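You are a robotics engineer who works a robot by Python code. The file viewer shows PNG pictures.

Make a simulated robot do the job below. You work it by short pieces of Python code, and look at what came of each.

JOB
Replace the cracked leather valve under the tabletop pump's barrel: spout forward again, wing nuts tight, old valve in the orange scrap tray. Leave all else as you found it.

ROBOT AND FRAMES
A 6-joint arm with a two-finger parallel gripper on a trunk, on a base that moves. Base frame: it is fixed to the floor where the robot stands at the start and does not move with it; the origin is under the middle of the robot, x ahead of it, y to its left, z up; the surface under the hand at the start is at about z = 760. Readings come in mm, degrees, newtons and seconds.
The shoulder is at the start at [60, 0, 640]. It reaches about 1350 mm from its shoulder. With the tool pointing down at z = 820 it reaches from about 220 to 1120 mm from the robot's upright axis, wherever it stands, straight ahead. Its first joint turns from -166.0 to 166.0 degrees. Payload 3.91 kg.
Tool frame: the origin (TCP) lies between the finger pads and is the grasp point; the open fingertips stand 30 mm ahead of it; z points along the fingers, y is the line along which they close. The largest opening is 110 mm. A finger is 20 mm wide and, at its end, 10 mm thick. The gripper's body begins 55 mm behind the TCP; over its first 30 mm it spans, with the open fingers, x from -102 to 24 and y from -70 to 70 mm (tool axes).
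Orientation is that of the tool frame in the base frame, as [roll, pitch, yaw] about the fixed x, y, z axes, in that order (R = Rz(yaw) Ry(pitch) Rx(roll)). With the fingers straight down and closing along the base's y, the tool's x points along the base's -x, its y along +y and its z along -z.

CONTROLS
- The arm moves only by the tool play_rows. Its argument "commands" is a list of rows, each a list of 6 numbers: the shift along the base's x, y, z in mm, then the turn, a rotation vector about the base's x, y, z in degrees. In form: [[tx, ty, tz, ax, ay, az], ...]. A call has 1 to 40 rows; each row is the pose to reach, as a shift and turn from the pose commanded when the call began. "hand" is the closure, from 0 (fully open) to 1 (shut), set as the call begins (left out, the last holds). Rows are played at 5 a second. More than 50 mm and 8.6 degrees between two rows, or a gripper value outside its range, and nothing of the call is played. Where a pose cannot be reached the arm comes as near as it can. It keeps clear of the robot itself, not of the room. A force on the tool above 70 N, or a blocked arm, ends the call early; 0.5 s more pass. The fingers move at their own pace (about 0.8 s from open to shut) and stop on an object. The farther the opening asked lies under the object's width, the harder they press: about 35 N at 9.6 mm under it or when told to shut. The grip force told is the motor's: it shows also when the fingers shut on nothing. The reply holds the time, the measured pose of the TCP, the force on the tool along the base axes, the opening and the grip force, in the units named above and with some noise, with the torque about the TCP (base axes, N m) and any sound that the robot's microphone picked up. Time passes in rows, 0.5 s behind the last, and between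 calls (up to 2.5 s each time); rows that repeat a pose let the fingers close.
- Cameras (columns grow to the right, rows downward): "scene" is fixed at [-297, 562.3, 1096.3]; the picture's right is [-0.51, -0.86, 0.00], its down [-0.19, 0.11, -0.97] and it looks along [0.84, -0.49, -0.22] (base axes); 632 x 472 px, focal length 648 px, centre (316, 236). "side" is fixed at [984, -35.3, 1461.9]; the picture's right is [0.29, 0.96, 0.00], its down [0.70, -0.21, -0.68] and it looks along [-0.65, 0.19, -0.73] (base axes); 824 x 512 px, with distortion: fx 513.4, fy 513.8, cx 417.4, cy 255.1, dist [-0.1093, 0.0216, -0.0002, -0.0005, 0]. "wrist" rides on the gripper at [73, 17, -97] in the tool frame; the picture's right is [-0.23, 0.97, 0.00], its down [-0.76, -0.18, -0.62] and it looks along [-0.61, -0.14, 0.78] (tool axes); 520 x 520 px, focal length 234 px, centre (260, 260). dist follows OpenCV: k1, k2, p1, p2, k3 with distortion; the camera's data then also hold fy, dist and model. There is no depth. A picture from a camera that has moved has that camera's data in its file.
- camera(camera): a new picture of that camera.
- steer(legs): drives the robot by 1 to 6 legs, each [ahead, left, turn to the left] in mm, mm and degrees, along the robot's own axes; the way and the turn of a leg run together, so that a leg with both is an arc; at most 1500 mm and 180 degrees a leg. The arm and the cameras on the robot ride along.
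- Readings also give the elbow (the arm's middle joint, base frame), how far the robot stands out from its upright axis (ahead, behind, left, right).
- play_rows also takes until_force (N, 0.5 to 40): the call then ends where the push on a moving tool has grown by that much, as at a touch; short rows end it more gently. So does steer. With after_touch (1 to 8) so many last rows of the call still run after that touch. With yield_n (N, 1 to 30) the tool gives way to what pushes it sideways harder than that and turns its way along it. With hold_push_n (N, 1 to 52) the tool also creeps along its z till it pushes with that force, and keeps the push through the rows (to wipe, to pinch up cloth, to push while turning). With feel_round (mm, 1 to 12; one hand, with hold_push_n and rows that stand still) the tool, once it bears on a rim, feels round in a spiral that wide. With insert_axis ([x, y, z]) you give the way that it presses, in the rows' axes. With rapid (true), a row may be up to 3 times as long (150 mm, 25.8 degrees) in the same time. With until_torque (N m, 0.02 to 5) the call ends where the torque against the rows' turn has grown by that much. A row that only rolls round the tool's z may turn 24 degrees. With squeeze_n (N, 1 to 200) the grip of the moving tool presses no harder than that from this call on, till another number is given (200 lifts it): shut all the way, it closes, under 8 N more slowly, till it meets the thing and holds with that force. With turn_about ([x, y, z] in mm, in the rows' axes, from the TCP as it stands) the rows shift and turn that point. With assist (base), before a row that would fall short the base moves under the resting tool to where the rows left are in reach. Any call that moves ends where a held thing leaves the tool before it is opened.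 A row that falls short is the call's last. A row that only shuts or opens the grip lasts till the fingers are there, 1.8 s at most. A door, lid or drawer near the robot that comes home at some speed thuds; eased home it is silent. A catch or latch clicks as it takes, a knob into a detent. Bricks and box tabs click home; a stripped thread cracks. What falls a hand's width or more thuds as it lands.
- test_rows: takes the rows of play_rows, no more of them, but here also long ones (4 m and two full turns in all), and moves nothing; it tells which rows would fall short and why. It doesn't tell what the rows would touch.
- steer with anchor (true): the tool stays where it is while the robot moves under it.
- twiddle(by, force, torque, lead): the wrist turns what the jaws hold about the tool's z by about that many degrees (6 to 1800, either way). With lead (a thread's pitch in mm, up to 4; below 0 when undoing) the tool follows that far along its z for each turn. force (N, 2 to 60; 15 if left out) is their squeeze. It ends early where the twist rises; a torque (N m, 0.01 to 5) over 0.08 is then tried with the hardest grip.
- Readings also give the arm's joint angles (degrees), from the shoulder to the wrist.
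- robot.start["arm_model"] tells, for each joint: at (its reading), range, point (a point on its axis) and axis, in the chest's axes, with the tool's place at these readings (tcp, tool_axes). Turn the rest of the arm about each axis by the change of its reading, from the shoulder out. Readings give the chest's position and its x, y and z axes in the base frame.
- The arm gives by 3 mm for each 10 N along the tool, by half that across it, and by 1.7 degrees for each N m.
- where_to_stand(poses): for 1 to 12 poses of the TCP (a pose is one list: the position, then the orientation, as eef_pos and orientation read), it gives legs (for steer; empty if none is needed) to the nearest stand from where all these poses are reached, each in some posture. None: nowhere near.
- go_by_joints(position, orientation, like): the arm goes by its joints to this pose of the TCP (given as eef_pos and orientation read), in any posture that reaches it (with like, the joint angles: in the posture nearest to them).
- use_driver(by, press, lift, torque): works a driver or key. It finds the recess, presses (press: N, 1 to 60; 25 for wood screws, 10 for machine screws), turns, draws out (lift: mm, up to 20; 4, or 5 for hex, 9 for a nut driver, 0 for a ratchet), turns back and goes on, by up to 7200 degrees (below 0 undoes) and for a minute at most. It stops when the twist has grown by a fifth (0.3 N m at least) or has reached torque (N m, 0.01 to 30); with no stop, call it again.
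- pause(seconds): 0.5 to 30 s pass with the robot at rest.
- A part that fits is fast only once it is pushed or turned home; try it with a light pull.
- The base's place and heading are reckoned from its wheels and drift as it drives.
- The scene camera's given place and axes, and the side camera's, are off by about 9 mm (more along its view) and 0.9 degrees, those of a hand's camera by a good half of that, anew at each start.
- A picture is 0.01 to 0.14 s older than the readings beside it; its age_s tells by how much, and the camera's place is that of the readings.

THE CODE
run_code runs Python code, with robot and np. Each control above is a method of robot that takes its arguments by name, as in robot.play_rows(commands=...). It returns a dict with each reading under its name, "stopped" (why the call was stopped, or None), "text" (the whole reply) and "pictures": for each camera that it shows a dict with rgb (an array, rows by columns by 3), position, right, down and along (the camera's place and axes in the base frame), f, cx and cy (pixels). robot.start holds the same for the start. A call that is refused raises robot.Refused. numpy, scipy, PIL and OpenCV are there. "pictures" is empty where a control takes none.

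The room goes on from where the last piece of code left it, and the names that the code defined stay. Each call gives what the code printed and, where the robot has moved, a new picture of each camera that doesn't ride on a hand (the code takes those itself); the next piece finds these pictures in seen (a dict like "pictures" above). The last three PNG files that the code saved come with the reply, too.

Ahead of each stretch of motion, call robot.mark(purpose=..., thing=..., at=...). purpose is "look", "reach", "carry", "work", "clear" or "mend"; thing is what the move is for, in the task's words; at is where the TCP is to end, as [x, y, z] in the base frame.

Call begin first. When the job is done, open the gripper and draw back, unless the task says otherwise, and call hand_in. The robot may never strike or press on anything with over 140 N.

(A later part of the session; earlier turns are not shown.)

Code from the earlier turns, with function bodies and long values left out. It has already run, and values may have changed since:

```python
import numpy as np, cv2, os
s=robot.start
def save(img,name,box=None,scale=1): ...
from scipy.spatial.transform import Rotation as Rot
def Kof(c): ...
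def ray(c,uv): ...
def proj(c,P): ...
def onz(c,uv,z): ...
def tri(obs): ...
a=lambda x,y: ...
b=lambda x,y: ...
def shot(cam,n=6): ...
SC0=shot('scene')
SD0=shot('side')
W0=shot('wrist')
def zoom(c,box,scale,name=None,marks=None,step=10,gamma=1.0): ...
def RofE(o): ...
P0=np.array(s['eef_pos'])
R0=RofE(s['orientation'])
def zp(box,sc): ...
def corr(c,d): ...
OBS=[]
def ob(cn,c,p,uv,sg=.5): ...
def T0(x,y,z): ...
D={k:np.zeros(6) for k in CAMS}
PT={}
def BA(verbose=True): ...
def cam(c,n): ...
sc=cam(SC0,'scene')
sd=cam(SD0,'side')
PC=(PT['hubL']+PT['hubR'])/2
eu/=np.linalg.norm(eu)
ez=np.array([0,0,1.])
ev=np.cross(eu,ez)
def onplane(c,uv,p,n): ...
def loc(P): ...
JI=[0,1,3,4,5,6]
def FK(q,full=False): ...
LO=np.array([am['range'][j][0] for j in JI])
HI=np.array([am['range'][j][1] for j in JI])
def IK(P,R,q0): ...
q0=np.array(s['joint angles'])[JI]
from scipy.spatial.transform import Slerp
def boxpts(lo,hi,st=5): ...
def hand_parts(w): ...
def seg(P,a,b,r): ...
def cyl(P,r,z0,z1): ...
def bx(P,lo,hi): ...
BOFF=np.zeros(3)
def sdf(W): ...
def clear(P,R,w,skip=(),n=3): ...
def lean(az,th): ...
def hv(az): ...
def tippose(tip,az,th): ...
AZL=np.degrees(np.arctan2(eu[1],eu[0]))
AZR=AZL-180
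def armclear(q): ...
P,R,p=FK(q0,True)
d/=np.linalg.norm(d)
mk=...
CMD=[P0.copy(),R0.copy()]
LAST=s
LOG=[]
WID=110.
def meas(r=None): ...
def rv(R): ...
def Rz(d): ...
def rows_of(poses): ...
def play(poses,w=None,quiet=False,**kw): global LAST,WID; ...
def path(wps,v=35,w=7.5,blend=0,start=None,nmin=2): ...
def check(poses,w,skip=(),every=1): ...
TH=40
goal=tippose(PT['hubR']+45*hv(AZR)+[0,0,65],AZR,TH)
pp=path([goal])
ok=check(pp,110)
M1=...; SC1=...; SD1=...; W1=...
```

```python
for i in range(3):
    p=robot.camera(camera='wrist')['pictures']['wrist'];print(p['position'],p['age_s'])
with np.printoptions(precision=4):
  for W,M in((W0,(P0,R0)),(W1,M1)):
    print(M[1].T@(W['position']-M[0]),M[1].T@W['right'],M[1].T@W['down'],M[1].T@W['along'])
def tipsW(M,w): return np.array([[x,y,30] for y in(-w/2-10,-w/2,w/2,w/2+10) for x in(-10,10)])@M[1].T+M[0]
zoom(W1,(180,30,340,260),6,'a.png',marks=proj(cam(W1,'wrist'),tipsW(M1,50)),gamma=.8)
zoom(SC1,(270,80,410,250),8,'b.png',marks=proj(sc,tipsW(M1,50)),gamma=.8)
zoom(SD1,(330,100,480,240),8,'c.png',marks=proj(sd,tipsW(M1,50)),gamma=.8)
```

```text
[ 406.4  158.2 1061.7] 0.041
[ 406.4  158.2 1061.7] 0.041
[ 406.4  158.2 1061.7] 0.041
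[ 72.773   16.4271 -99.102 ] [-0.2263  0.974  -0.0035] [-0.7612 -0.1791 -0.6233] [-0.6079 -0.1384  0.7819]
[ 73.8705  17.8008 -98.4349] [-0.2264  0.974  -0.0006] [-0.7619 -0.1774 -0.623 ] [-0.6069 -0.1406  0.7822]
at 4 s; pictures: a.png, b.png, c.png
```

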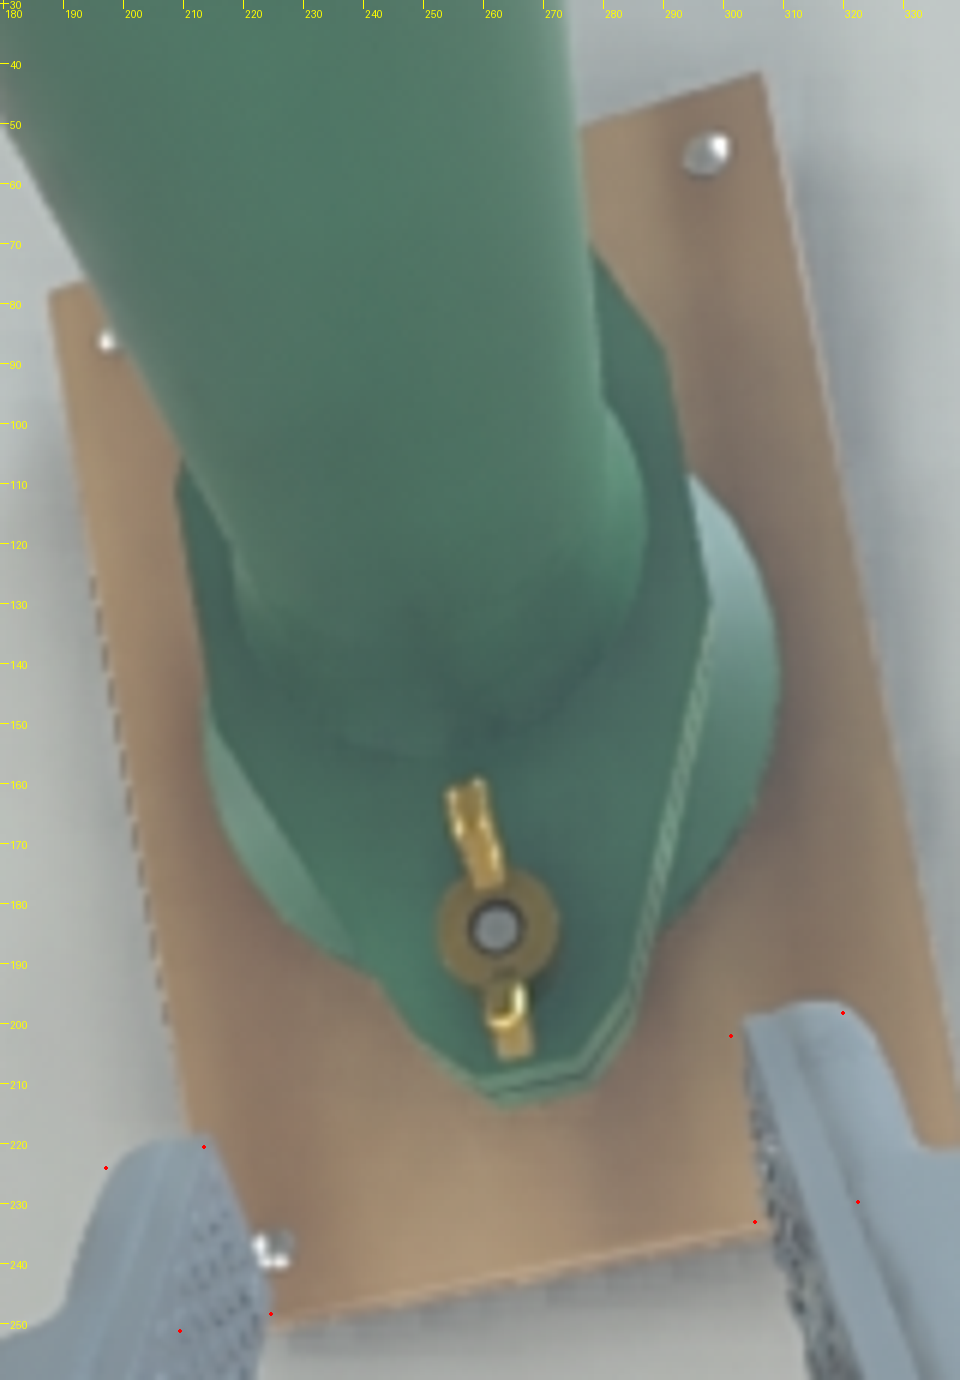

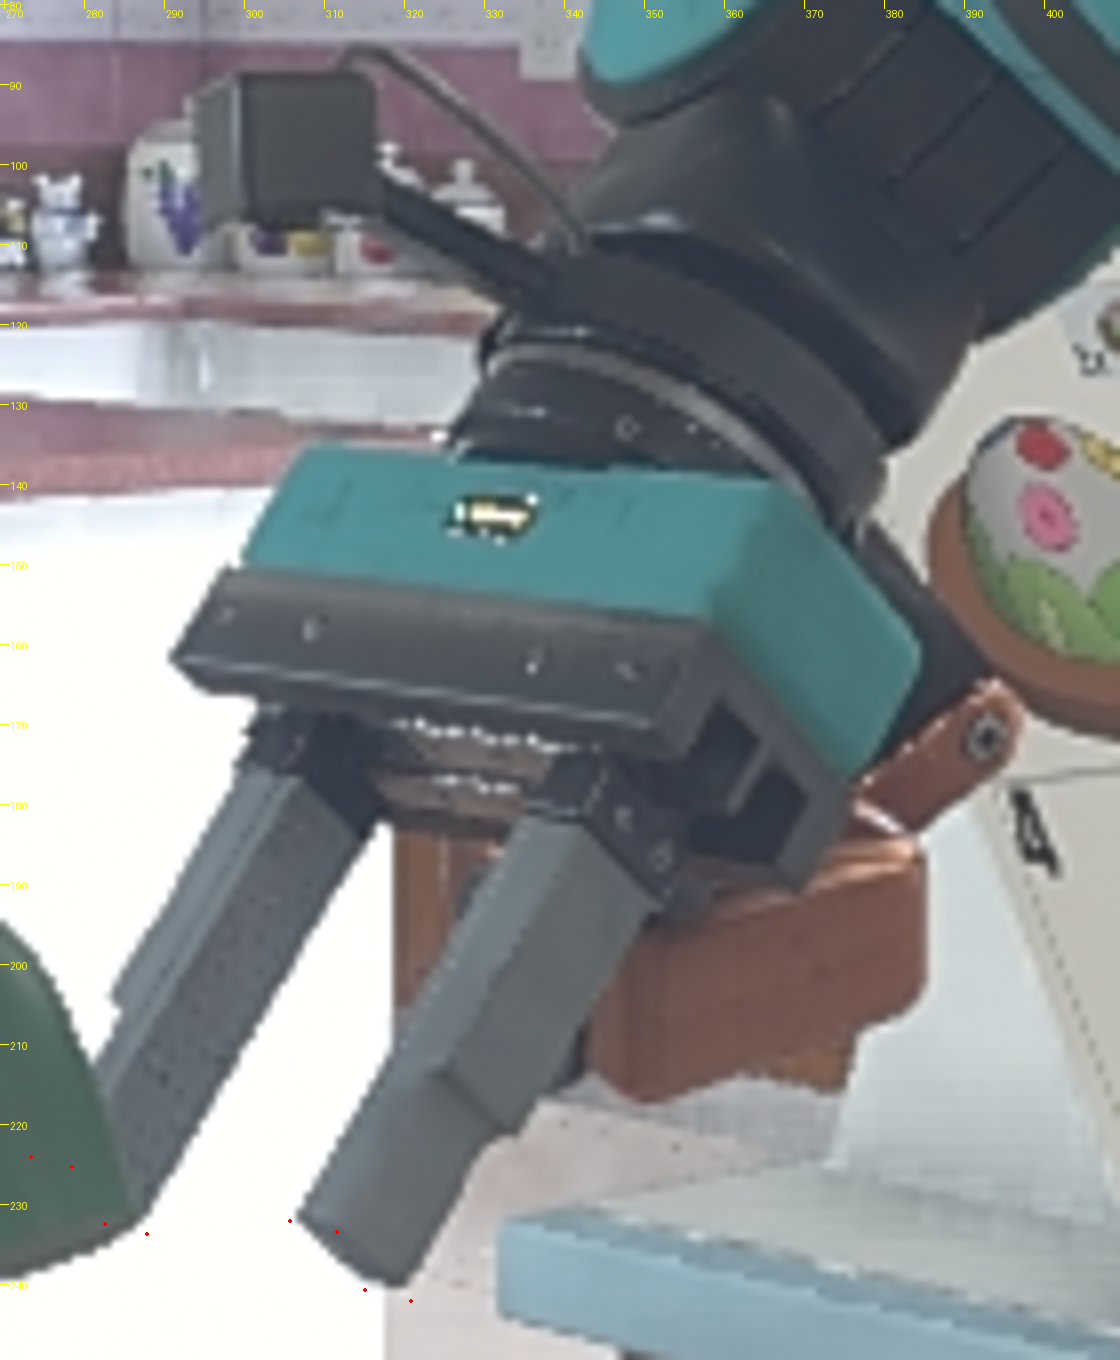

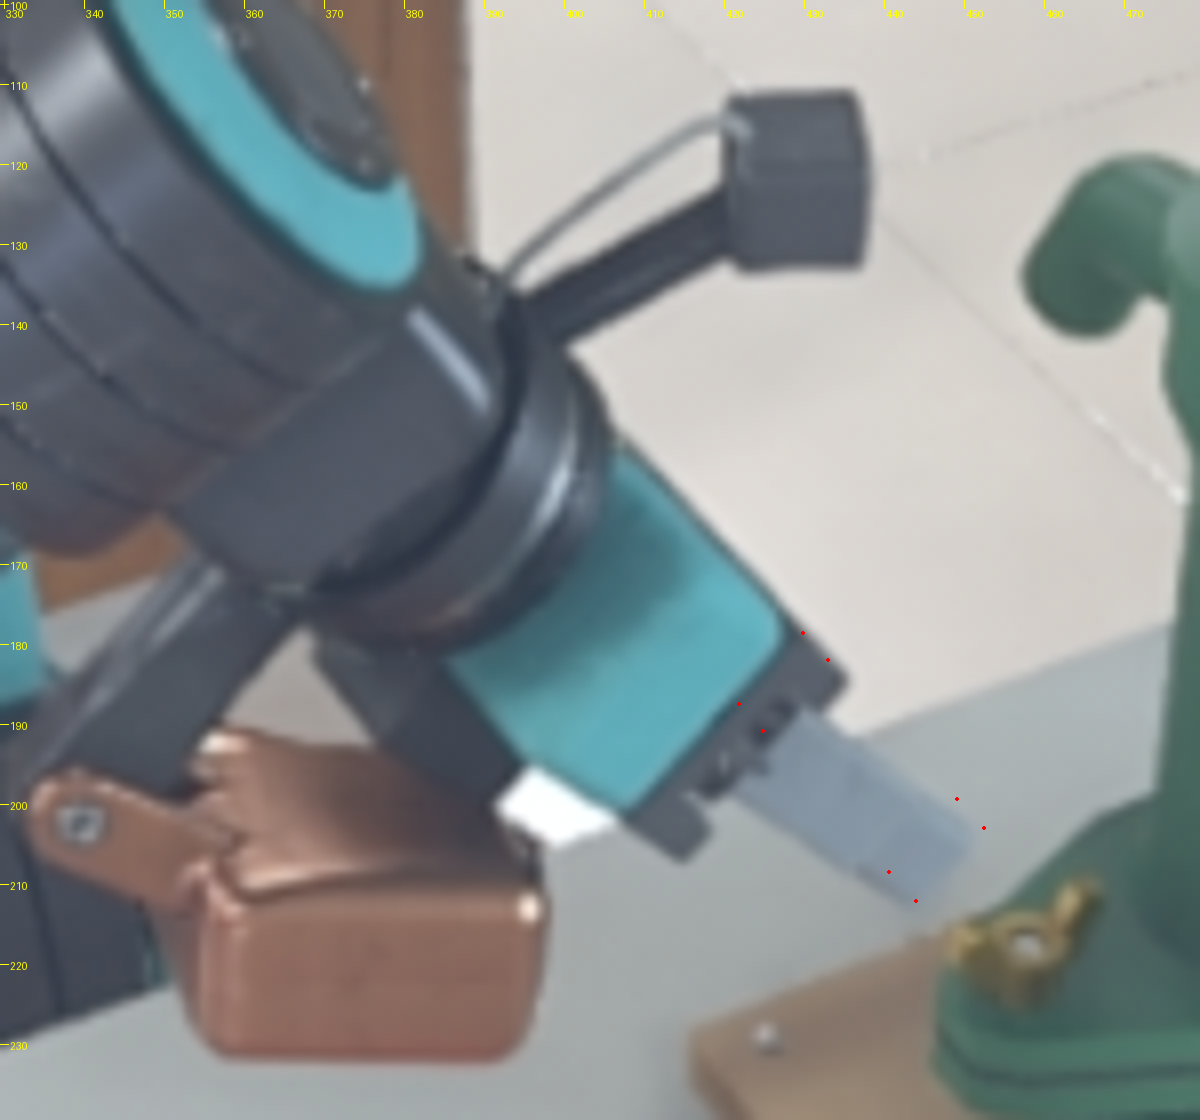

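```python
al=np.array([-0.6070,-0.1410,0.7821]);al/=np.linalg.norm(al);ri=np.array([al[1],-al[0],0]);ri/=np.linalg.norm(ri)
CT=np.c_[ri,np.cross(al,ri),al];CP=np.array([73,17,-97.])
def toolof(W):
    M=np.array([W['right'],W['down'],W['along']]).T;U,_,Vt=np.linalg.svd(M);R=U@Vt@CT.T
    return np.array(W['position'])-R@CP,R
def Tw(M,p): return M[1]@np.array(p,float)+M[0]
OBS[:]=[o for o in OBS if isinstance(o[2],str)]
M0=toolof(W0);M1=toolof(W1)
print(M0[0],M1[0],CMD[0],rv(M0[1]@R0.T),rv(M1[1]@CMD[1].T))
C=zp((60,160),3)
for p,uv in [((-10,-55.15,30),C(361,284)),((10,-55.15,30),C(320,207)),((-10,55.15,30),C(901,180)),((10,55.15,30),C(904,84))]: ob('wrist',W0,Tw(M0,p),uv,1.)
A=zp((295,60),12)
for p,uv in [((-10,-55.15,30),A(900,812)),((10,-55.15,30),A(984,816)),((10,55.15,30),A(336,833)),((10,65.15,30),A(276,832))]: ob('scene',SC0,Tw(M0,p),uv,.7)
B=zp((190,240),7);ob('side',SD0,Tw(M0,(-10,-55.15,30)),B(345,792),1.5)
C=zp((180,30),6)
for p,uv in [((-10,-25,30),C(276,1305)),((10,-25,30),C(211,1131)),((-10,25,30),C(764,1205)),((10,25,30),C(742,1015))]: ob('wrist',W1,Tw(M1,p),uv,1.)
for n,uv in dict(hubR=C(497,927),scrBL=C(706,153),scrFR=C(273,1247),bdBL=C(762,71),bdFL=C(47,291)).items(): ob('wrist',W1,n,uv,.5)
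C=zp((0,0),3);ob('wrist',W1,'nvR',C(1385,341));ob('wrist',W1,'nvW',C(1449,116),.8)
A=zp((270,80),8);ob('scene',SC1,Tw(M1,(10,-25,30)),A(295,1215),.7);ob('scene',SC1,Tw(M1,(-10,-35,30)),A(410,1292),1)
B=zp((330,100),8);ob('side',SD1,Tw(M1,(0,35,29)),B(948,880),1)
BA()
sc=cam(SC0,'scene');sd=cam(SD0,'side')
zoom(SC1,(470,200,632,340),6,'a.png');zoom(SD1,(0,250,320,460),4,'b.png')
```

```text
[ 663.1  -73.9 1053.9] [388.5 160.5 940.5] [389.8 159.7 936.9] [ 0.2 -0.1 -0. ] [-0.1 -0.   0.2]
scene [ 6.41  4.5  -2.57  0.09  0.11 -0.71] [2.01 2.04 4.08 0.13 0.12 0.12]
side [-2.18  0.01 -5.24 -0.05  0.41 -0.2 ] [3.91 3.16 3.57 0.22 0.26 0.16]
wrist [-0.82  0.05 10.58 -0.04 -0.05 -0.04] [0.6  0.51 0.62 0.19 0.21 0.16]
bbBL [405.3 412.7 762.4] [1.  1.4 1.2]
bbBR [454.8 201.2 762.4] [1.5 1.3 1.2]
bbFL [261.7 379.3 762.4] [1.4 1.3 1.2]
bbFR [310.6 166.4 762.4] [1.4 1.1 1.2]
bdBL [405.3 412.6 779.9] [1.  1.4 1.2]
bdBR [454.8 201.2 779.9] [1.5 1.3 1.2]
bdFL [261.7 379.4 779.9] [1.3 1.3 1.2]
bdFR [310.6 166.4 779.8] [1.4 1.1 1.2]
hubL [343.4 353.1 850. ] [1.3 1.2 0.9]
hubR [373.  225.1 850. ] [0.6 0.6 0.9]
nvL [590.2 463.1 765.4] [1.5 1.8 1.3]
nvR [577.7 331.8 765.3] [1.1 1.2 1.3]
nvW [583.8 397.6 782.1] [1.2 1.5 1.3]
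scrBL [395.3 395.4 782.4] [1.  1.4 1.1]
scrBR [437.4 209.9 782.4] [1.2 1.  1.1]
scrFL [278.9 369.2 782.4] [1.4 1.2 1.1]
scrFR [321.  183.7 782.4] [0.8 0.7 1.1]
tabBR [ 802.9 -119.2  762.4] [3.4 2.9 1.2]
trBL [618.4 143.4 790.4] [1.4 1.7 1.7]
trBR [669.6 -81.8 790.4] [1.7 1.5 1.7]
trFL [470.5 110.6 790.4] [2.8 2.  1.7]
trFR [ 525.3 -118.1  790.4] [2.1 2.5 1.7]
res 14 side scrBL [1.2 0.2]
cost 12.766653973724061
at 4 s; pictures: a.png, b.png
```

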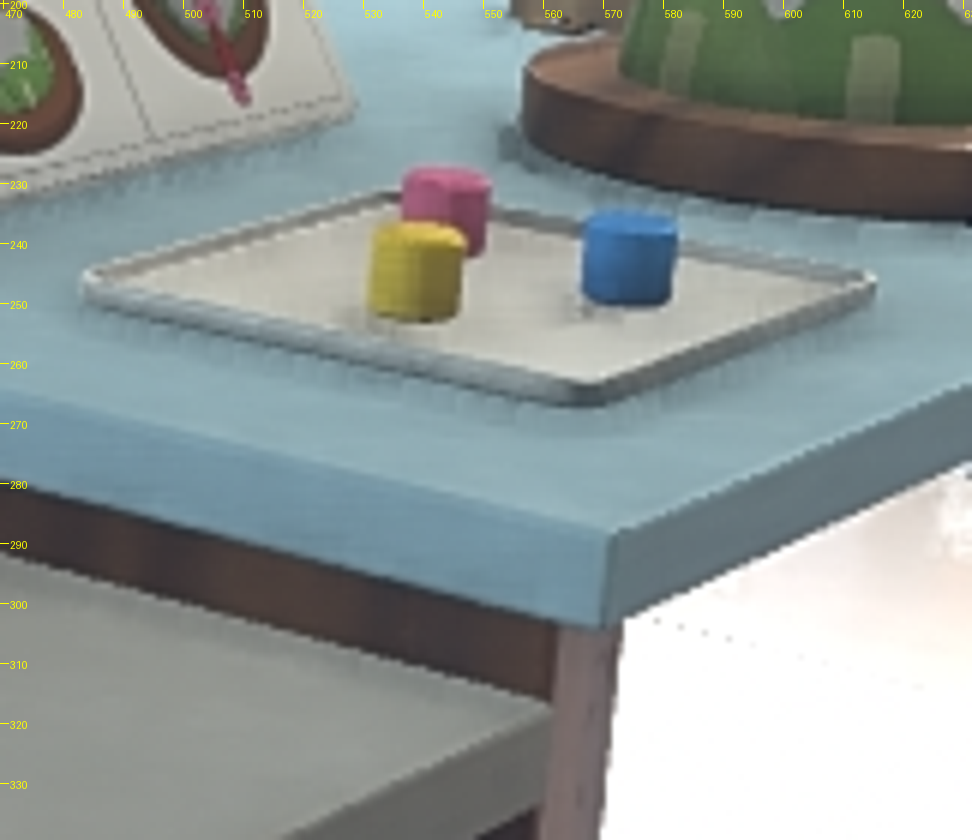

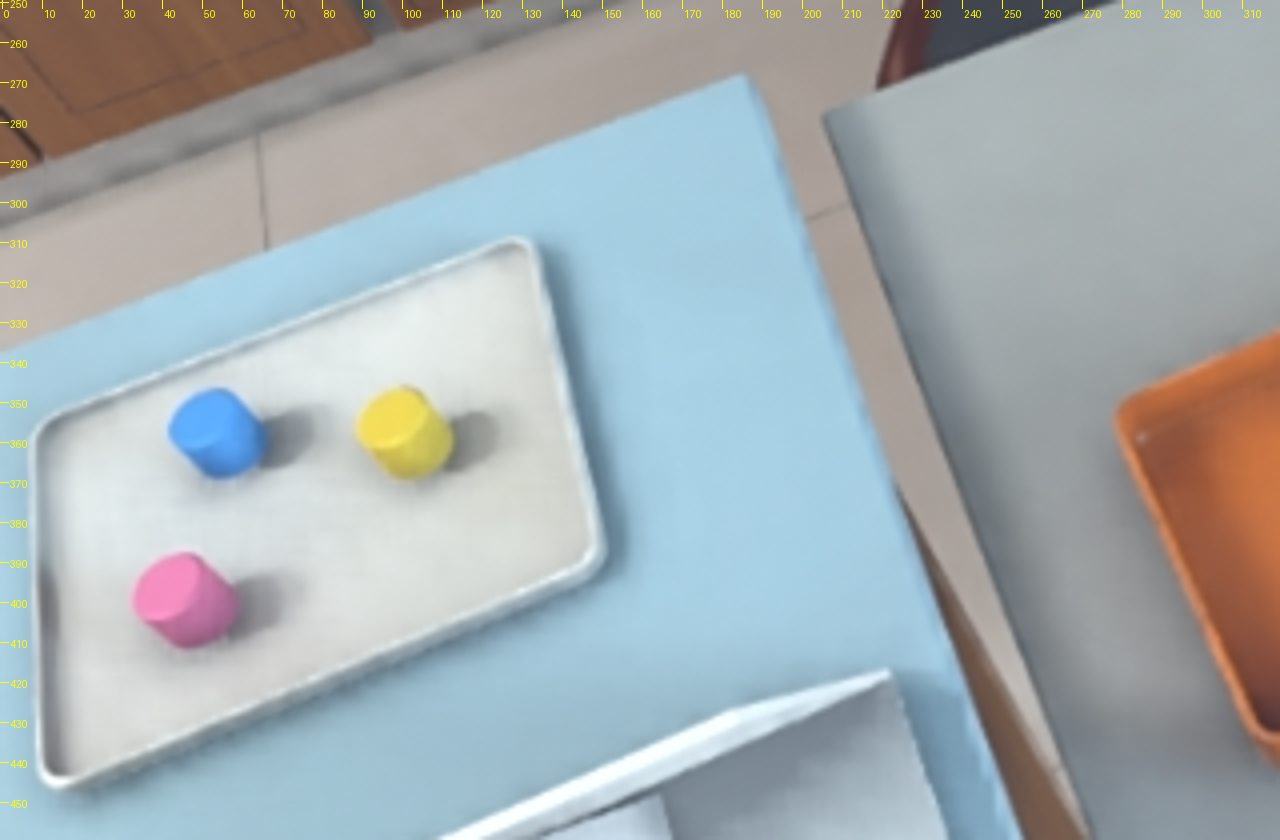

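```python
A=zp((470,200),6);B=zp((0,250),4)
for n,u,v in [('yel',A(419,230),B(388,416)),('blu',A(632,219),B(202,418)),('pnk',A(448,174),B(167,585)),('blc',A(609,535),B(747,72))]:
    ob('scene',SC1,n,u,.6);ob('side',SD1,n,v,.6)
ob('side',SD1,'trFR',B(1118,404),1.5)
BA(False);sc=cam(SC0,'scene');sd=cam(SD0,'side')
def upd():
    global PC,eu,ev,AZL,AZR,sc,sd
    PC=(PT['hubL']+PT['hubR'])/2;PC[2]=0
    eu=PT['hubL']-PT['hubR']+2*(PT['scrBL']-PT['scrBR']);eu[2]=0;eu/=np.linalg.norm(eu);ev=np.cross(eu,ez)
    AZL=np.degrees(np.arctan2(eu[1],eu[0]));AZR=AZL-180;sc=cam(SC0,'scene');sd=cam(SD0,'side')
    print('hubs',PT['hubR'],PT['hubL'],np.linalg.norm(PT['hubR']-PT['hubL']),AZL,'table',PT['tabBR'][2],D['wrist'])
upd()
CMD[0]=M1[0].copy()
def nutpose(N,az,r0=-3,dz=-3): return tippose(N+r0*hv(az)+[0,0,dz],az,TH)
goal=nutpose(PT['hubR'],AZR,-1,2)
pp=path([goal],v=20);ok=check(pp,50)
if ok and ok>3:
    r=play(pp)
    W2=shot('wrist');SC2=shot('scene');SD2=shot('side');M2=toolof(W2);print(M2[0]-CMD[0],rv(M2[1]@CMD[1].T))
    zoom(W2,(160,90,380,330),5,'a.png',marks=proj(cam(W2,'wrist'),[PT[k] for k in('hubR','scrFR','scrBR','bdFR','bdBR','bdBL','scrBL')]),gamma=.8)
    zoom(SC2,(230,220,340,330),9,'b.png',marks=proj(sc,tipsW(M2,50)),gamma=.8)
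```

```text
hubs [373.  225.1 849.9] [343.5 353.3 850. ] 131.49952143483722 102.83666959908702 table 762.2554093139975 [-0.9  0.1 10.5 -0.  -0.  -0. ]
6 rows ok [-12.8 -20.5 134.5  42.6  71.9  74. ] [(9.5, 'fingers', 'flange', 5), (22.5, 'fingers', 'base', 5), (34.3, 'fingers', 'barrel', 5), (127.6, 'forearm', 'barrel', 5)]
t 5.6 P [376.8 206.5 873.1] err [-0.3 -0.8 -1.8] [-0.1 -0.   0.2] F [-0.5, -0.1, 0.0] T [0.04, -0.01, 0.02] w 49.8 0.1 
    {"joints allow a turn about the tool's z of": [90.0, -240.0]}
[-0.6 -1.5 -0.8] [-0.1  0.  -0. ]
at 6 s; pictures: scene, side, a.png, b.png
```

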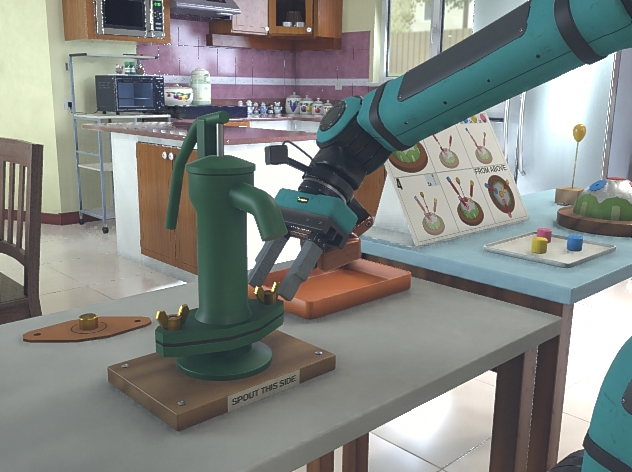

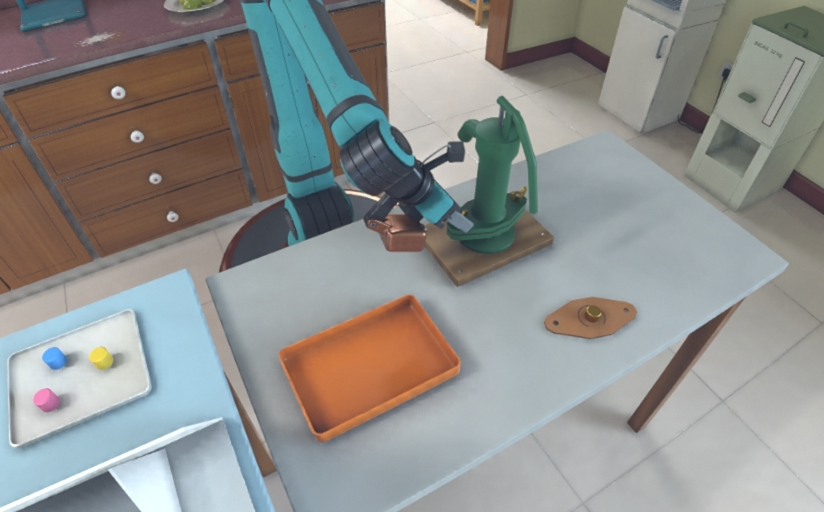

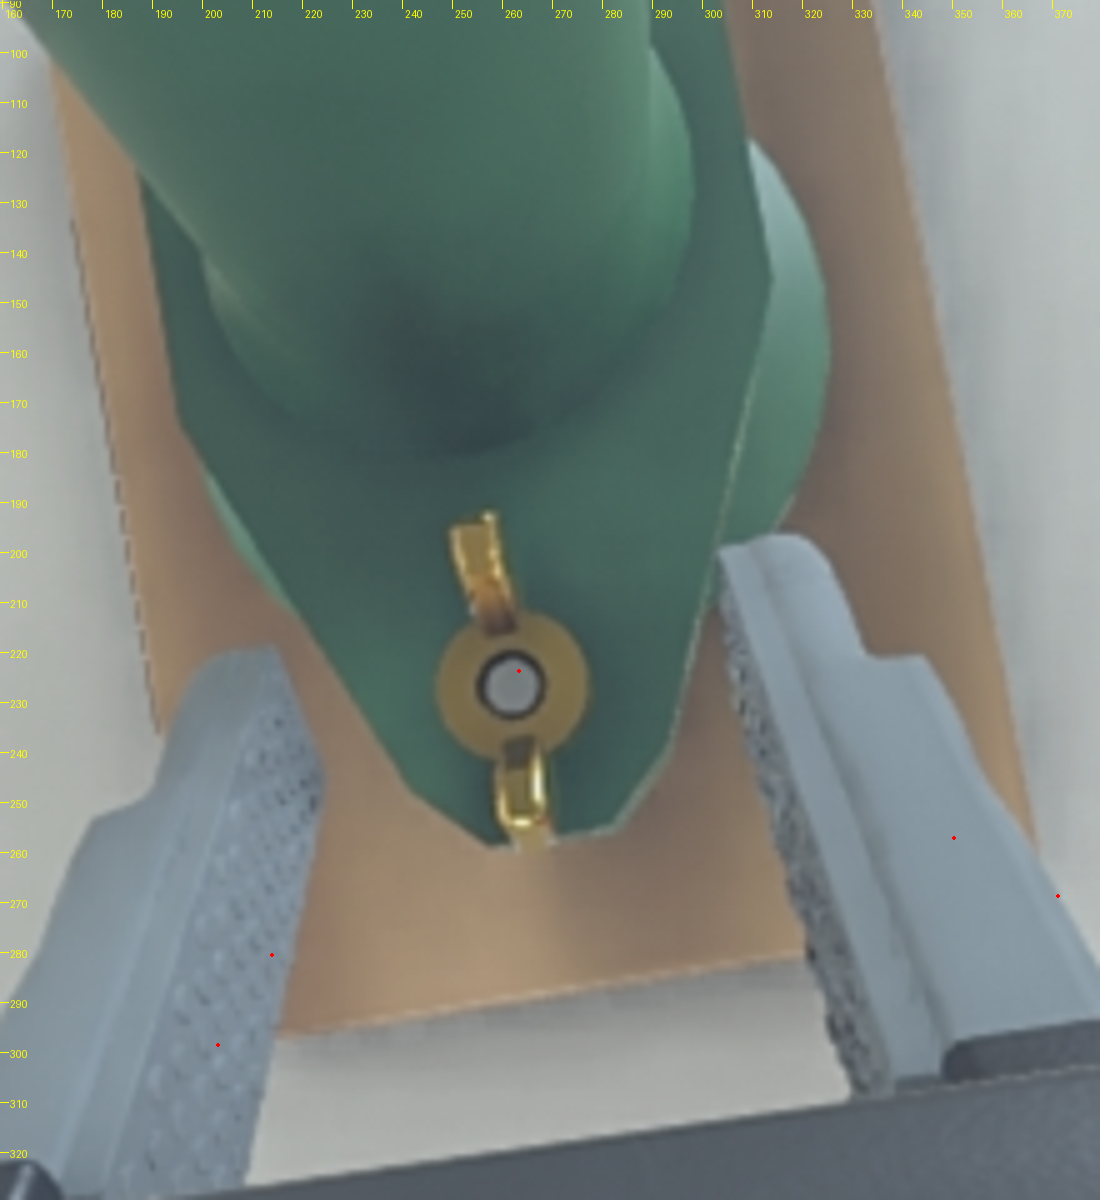

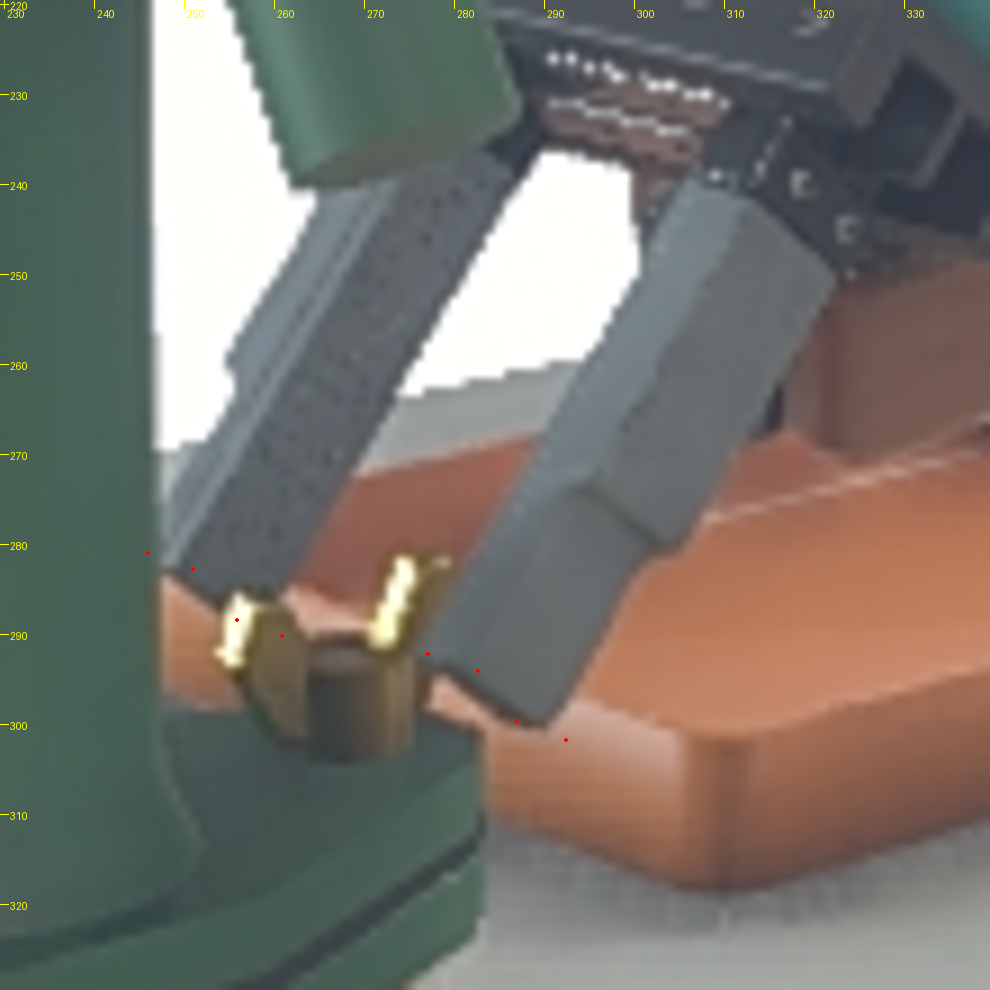

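```python
def camat(W,M):
    n=dict(W);n['position']=M[0]+M[1]@CP;n['right'],n['down'],n['along']=(M[1]@CT).T;return n
def wshot(n=3):
    W=shot('wrist',n);W2_=camat(W,CMD);W2_['M']=(CMD[0].copy(),CMD[1].copy());W2_['Mread']=toolof(W);return W2_
M2=(CMD[0].copy(),CMD[1].copy());W2c=camat(W2,M2)
C=zp((160,90),5);ob('wrist',W2c,'hubR',C(512,685),.7)
A=zp((230,220),9);ob('scene',SC2,Tw(M2,(10,25,29.5)),A(170,570),.7);ob('scene',SC2,Tw(M2,(0,-34.5,29.5)),A(492,701),.7)
zoom(W2,(0,0,520,340),3,'a.png',marks=proj(cam(W2c,'wrist'),[PT[k] for k in PT]),step=20)
BA();upd()
```

```text
scene [ 7.87  3.82 -0.96  0.07  0.04 -0.7 ] [1.86 1.92 3.11 0.12 0.12 0.11]
side [-1.46  0.15 -5.1  -0.03  0.34 -0.24] [3.15 2.81 2.59 0.2  0.2  0.13]
wrist [-0.86  0.01 10.39 -0.1  -0.04 -0.05] [0.51 0.45 0.62 0.17 0.17 0.14]
bbBL [405.2 411.8 763. ] [0.9 1.1 0.9]
bbBR [454.8 200.7 763. ] [1.5 1.3 0.9]
bbFL [261.9 378.4 763. ] [1.1 1.  0.9]
bbFR [310.8 165.8 763. ] [1.3 1.  0.9]
bdBL [405.2 411.7 780.5] [0.8 1.1 0.9]
bdBR [454.8 200.7 780.5] [1.5 1.3 0.9]
bdFL [262.  378.4 780.5] [1.  1.  0.9]
bdFR [310.8 165.8 780.5] [1.3 1.  0.9]
blc [ 310.7 -255.   800.2] [1.5 1.9 1.3]
blu [ 462.3 -450.5  830.3] [1.6 2.5 1.4]
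hubL [343.5 352.2 850.5] [1.2 0.9 0.7]
hubR [372.9 224.8 850.5] [0.4 0.4 0.7]
nvL [589.9 462.4 766. ] [1.2 1.4 1. ]
nvR [577.4 331.3 766. ] [1.  0.9 1. ]
nvW [583.4 396.9 782.7] [1.  1.2 1. ]
pnk [ 533.8 -451.3  830.6] [1.7 2.5 1.5]
scrBL [395.3 394.5 783. ] [0.8 1.  0.8]
scrBR [437.5 209.5 783. ] [1.2 0.9 0.8]
scrFL [279.  368.2 783.1] [1.2 0.9 0.8]
scrFR [321.1 183.2 783. ] [0.7 0.6 0.8]
tabBR [ 803.  -119.1  763. ] [3.3 2.9 0.9]
trBL [618.6 143.  791.2] [1.3 1.7 1.5]
trBR [669.7 -81.7 791.2] [1.6 1.5 1.5]
trFL [470.6 110.3 791.2] [2.7 2.  1.5]
trFR [ 523.9 -116.5  791.2] [2.2 1.9 1.5]
yel [ 481.1 -377.7  831.1] [1.6 2.2 1.4]
res 14 side scrBL [1.2 0.2]
res 73 scene [339.3 218.1 852.3] [1.4 0. ]
cost 17.900777455558423
hubs [372.9 224.8 850.5] [343.5 352.2 850.5] 130.8165218439573 102.89118625883654 table 763.0334717033705 [-0.9  0.  10.4 -0.1 -0.  -0.1]
at 6 s; pictures: a.png
```

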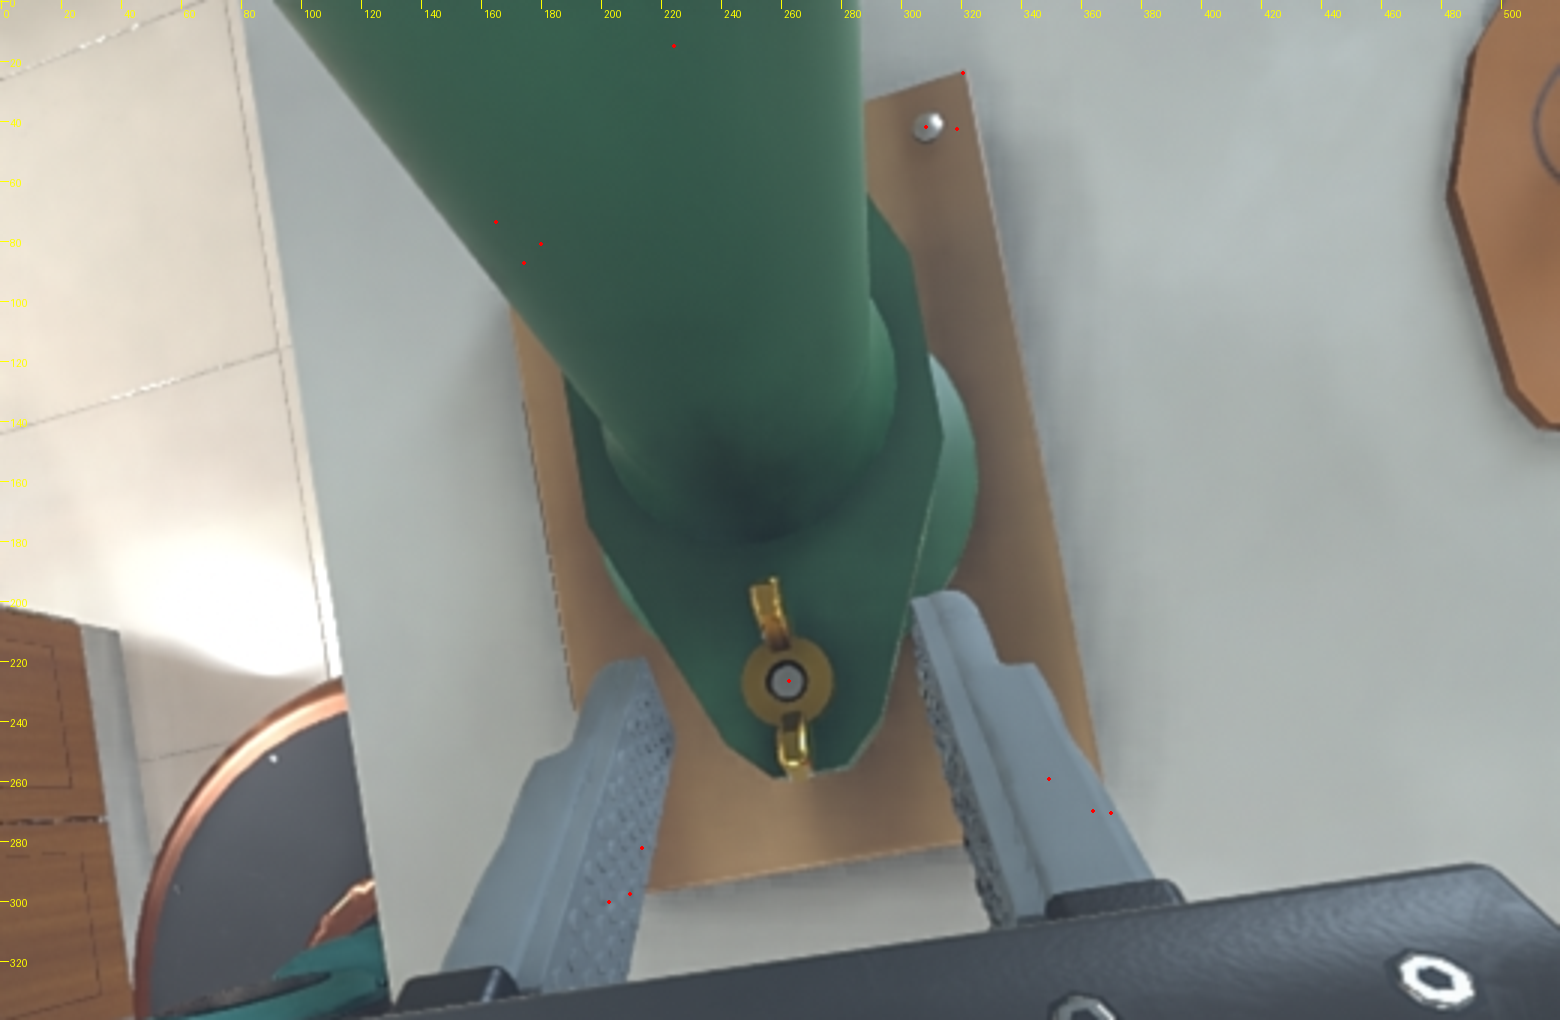

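```python
C=zp((0,0),3);ob('wrist',W2c,'scrBL',C(928,127));ob('wrist',W2c,'bdBL',C(965,71))
NR=PT['hubR'].copy()
def hold(n=1): return [(CMD[0].copy(),CMD[1].copy())]*n
def arc(N,ang,dz=0,step=8.4,start=None):
    P,R=start or CMD
    n=2
    while True:
        sp=np.minimum(1,np.minimum(np.arange(n)+1,n-np.arange(n))/2.)
        if sp.sum()*step>=abs(ang): break
        n+=1
    return [(N+Rz(ang*f)@(P-N)+[0,0,dz*f],Rz(ang*f)@R) for f in np.cumsum(sp)/sp.sum()]
s["joints allow a turn about the tool's z of"]=None
play([nutpose(NR,AZR,-3,-4)])
play(hold(2),w=0)
pp=arc(NR,45,.3,step=6)
robot.mark(purpose='work',thing='right wing nut',at=pp[-1][0].tolist())
if 12<LAST['grip_width']<20 and np.linalg.norm(LAST['contact_force'])<20:
    r=play(pp,until_torque=2.0);print(r['text'])
W3=wshot();SC3=shot('scene')
zoom(W3,(160,130,380,330),5,'a.png',marks=proj(cam(W3,'wrist'),[NR]),gamma=.8)
zoom(SC3,(230,220,340,330),9,'b.png',gamma=.8)
```

```text
t 6.3 P [377.7 210.4 868.1] err [ 1.1  1.5 -1.4] [-0.1 -0.   0.1] F [0.0, 0.5, -0.5] T [-0.01, -0.01, -0.01] w 49.8 0.1 
t 7.3 P [377.4 208.9 868.2] err [ 0.8  0.  -1.3] [-0.1  0.1  0.2] F [-0.9, -3.0, -0.2] T [-0.02, 0.0, 0.03] w 16.7 35.1 
    {'mean force': [-0.32, -0.94, -0.16]}
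t 9.7 P [385.4 216.7 866.9] err [-1.3  0.6 -2.9] [-0.2 -0.1 -0.1] F [-2.6, -0.9, 0.5] T [-0.16, 0.09, 0.03] w 16.7 35.1 
time: 9.7
eef_pos: [385.4, 216.7, 866.9]
orientation: [-179.8, -39.8, 147.7]
contact_force: [-2.6, -0.9, 0.5]
wrist_torque: [-0.16, 0.09, 0.03]
grip_width: 16.7
gripper_force: 35.1
joint angles: [-18.5, -9.2, 0.0, 126.0, 29.6, 90.9, 43.7]
elbow: [12.1, -17.6, 1229.9]
joints allow a turn about the tool's z of: [120.0, -210.0]
robot x, y, heading: [4.2, 2.2, -0.2]
stands out: [556.0, 305.0, 305.0, 305.0]
chest position: [62.1, -0.1, 638.0]
chest axes: [[1.0, 0.0, -0.0018], [0.0, 1.0, -0.0003], [0.0018, 0.0003, 1.0]]
at 10 s; pictures: scene, side, a.png, b.png
```

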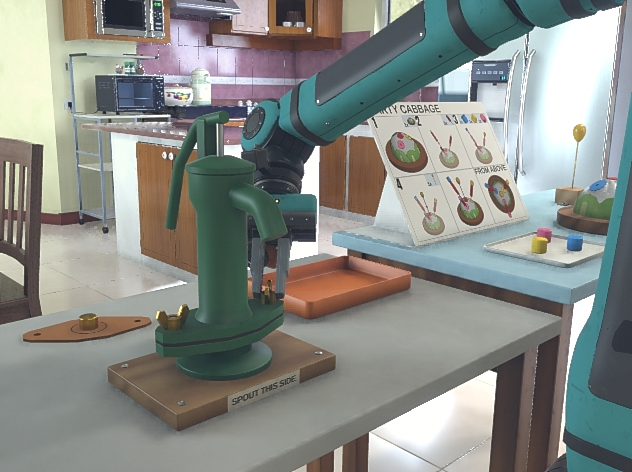

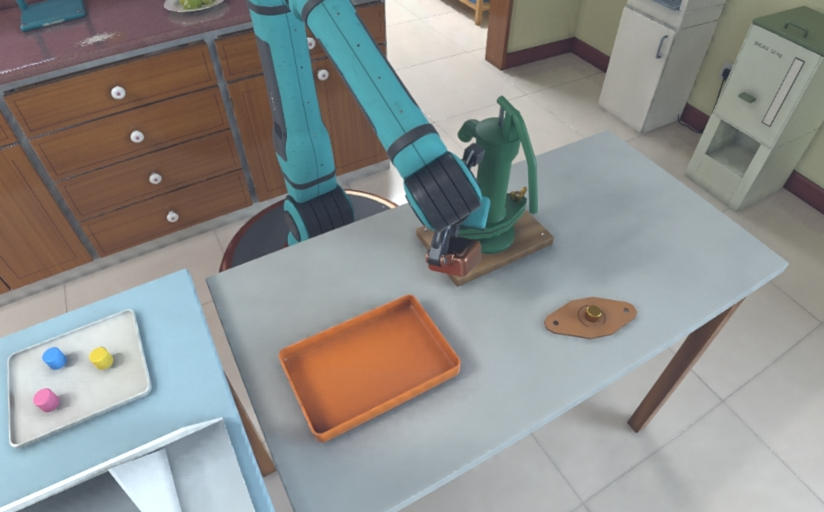

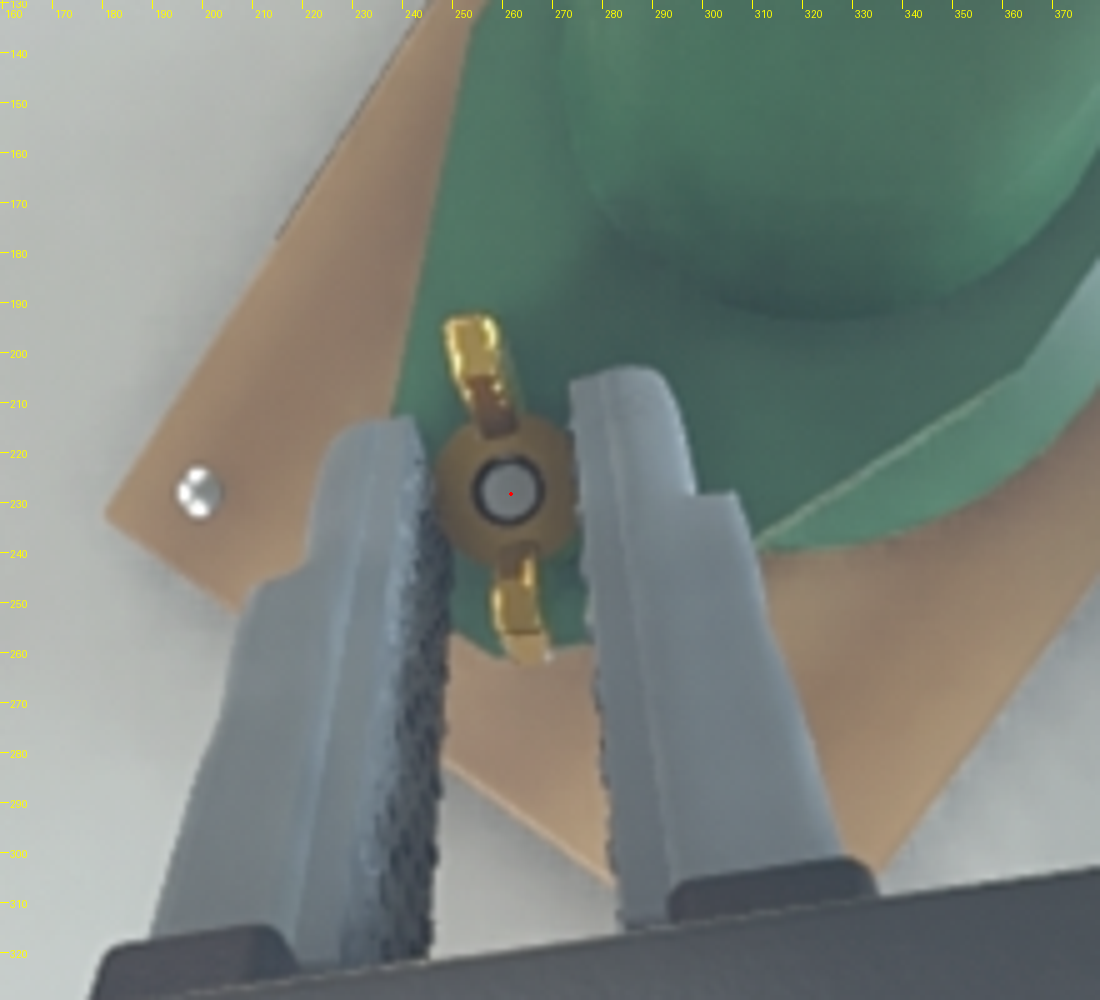

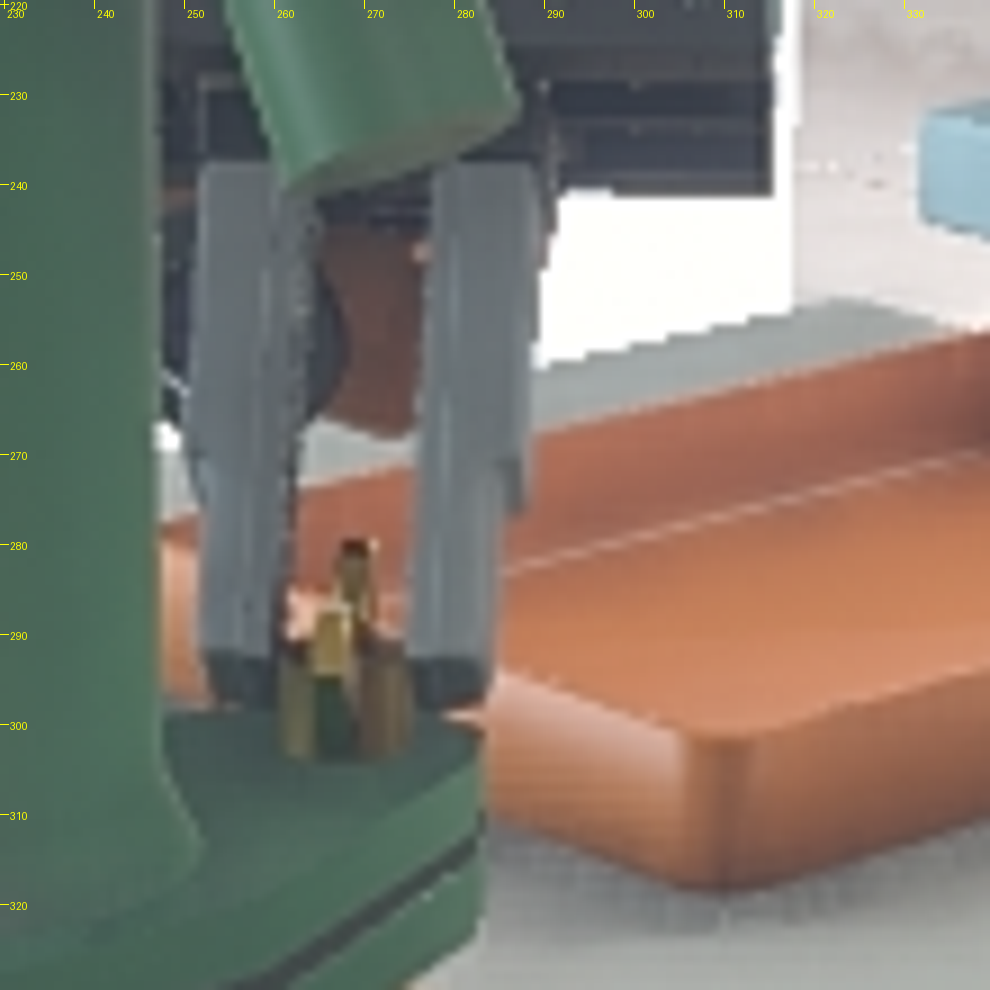

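```python
def rect(c,ctr,half=30,res=.1):
    g=np.arange(-half,half+res/2,res);X,Y=np.meshgrid(g,-g)
    uv=proj(c,np.c_[X.ravel()+ctr[0],Y.ravel()+ctr[1],np.full(X.size,ctr[2])]).astype(np.float32)
    return cv2.remap(c['rgb'],uv[:,0].reshape(X.shape),uv[:,1].reshape(X.shape),cv2.INTER_CUBIC)
def samp(c,P):
    uv=proj(c,P).astype(np.float32)
    from scipy.ndimage import map_coordinates
    return np.stack([map_coordinates(c['rgb'][...,k].astype(float),[uv[:,1],uv[:,0]],order=1,mode='nearest') for k in range(3)],1)
def wingang(W,N):
    c=cam(W,'wrist');an=np.arange(0,180,1.);sc_=[]
    for t in an:
        P=np.array([N+sg*r*hv(t)+o*hv(t+90)+[0,0,7] for sg in(1,-1) for r in(11,13,15,17) for o in(-2,-1,0,1,2)])
        v=samp(c,P);sc_.append(np.clip((v[:,0]-v[:,2])/(v.sum(1)+30)*10,0,1).mean())
    sc_=np.array(sc_);k=sc_.argmax();d=(an-an[k]+90)%180-90;w=np.clip(sc_-.6*sc_[k],0,None)*(abs(d)<25)
    return (an[k]+(w*d).sum()/max(w.sum(),1e-9))%180,sc_[k]
wrap=lambda x:(x+90)%180-90
print(wrap(wingang(W2c,NR)[0]-AZR),wrap(wingang(W3,NR)[0]-AZR),wingang(W3,NR))
play(hold(1)+arc(NR,-90),w=48)
W4=wshot();print(wrap(wingang(W4,NR)[0]-AZR))
zoom(W4,(160,130,380,330),5,'a.png',marks=proj(cam(W4,'wrist'),[NR]),gamma=.8)
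play(hold(2)+arc(NR,90,.5),w=0,until_torque=1.5)
W5=wshot();SC5=shot('scene');print(wrap(wingang(W5,NR)[0]-AZR))
zoom(W5,(160,130,380,330),5,'b.png',marks=proj(cam(W5,'wrist'),[NR]),gamma=.8)
zoom(SC5,(230,250,320,330),10,'c.png',gamma=.8)
```

```text
-0.08089172513916765 44.470562367249954 (np.float64(147.36174862608647), np.float64(0.9895563490439109))
t 14.0 P [363.9 210.7 868.3] err [-0.4 -0.3 -1.5] [ 0.  -0.1 -0.2] F [0.6, -0.2, 0.0] T [-0.02, 0.01, 0.01] w 47.6 0.1 
44.238883624507025
t 17.5 P [387.1 215.4 870.2] err [ 0.4 -0.7 -0.1] [-0.2  0.  -0.2] F [-3.6, -2.0, 2.6] T [-0.16, 0.27, 0.05] w 38.6 35.8 
-44.641278809540665
at 17 s; pictures: scene, side, a.png, b.png, c.png
```

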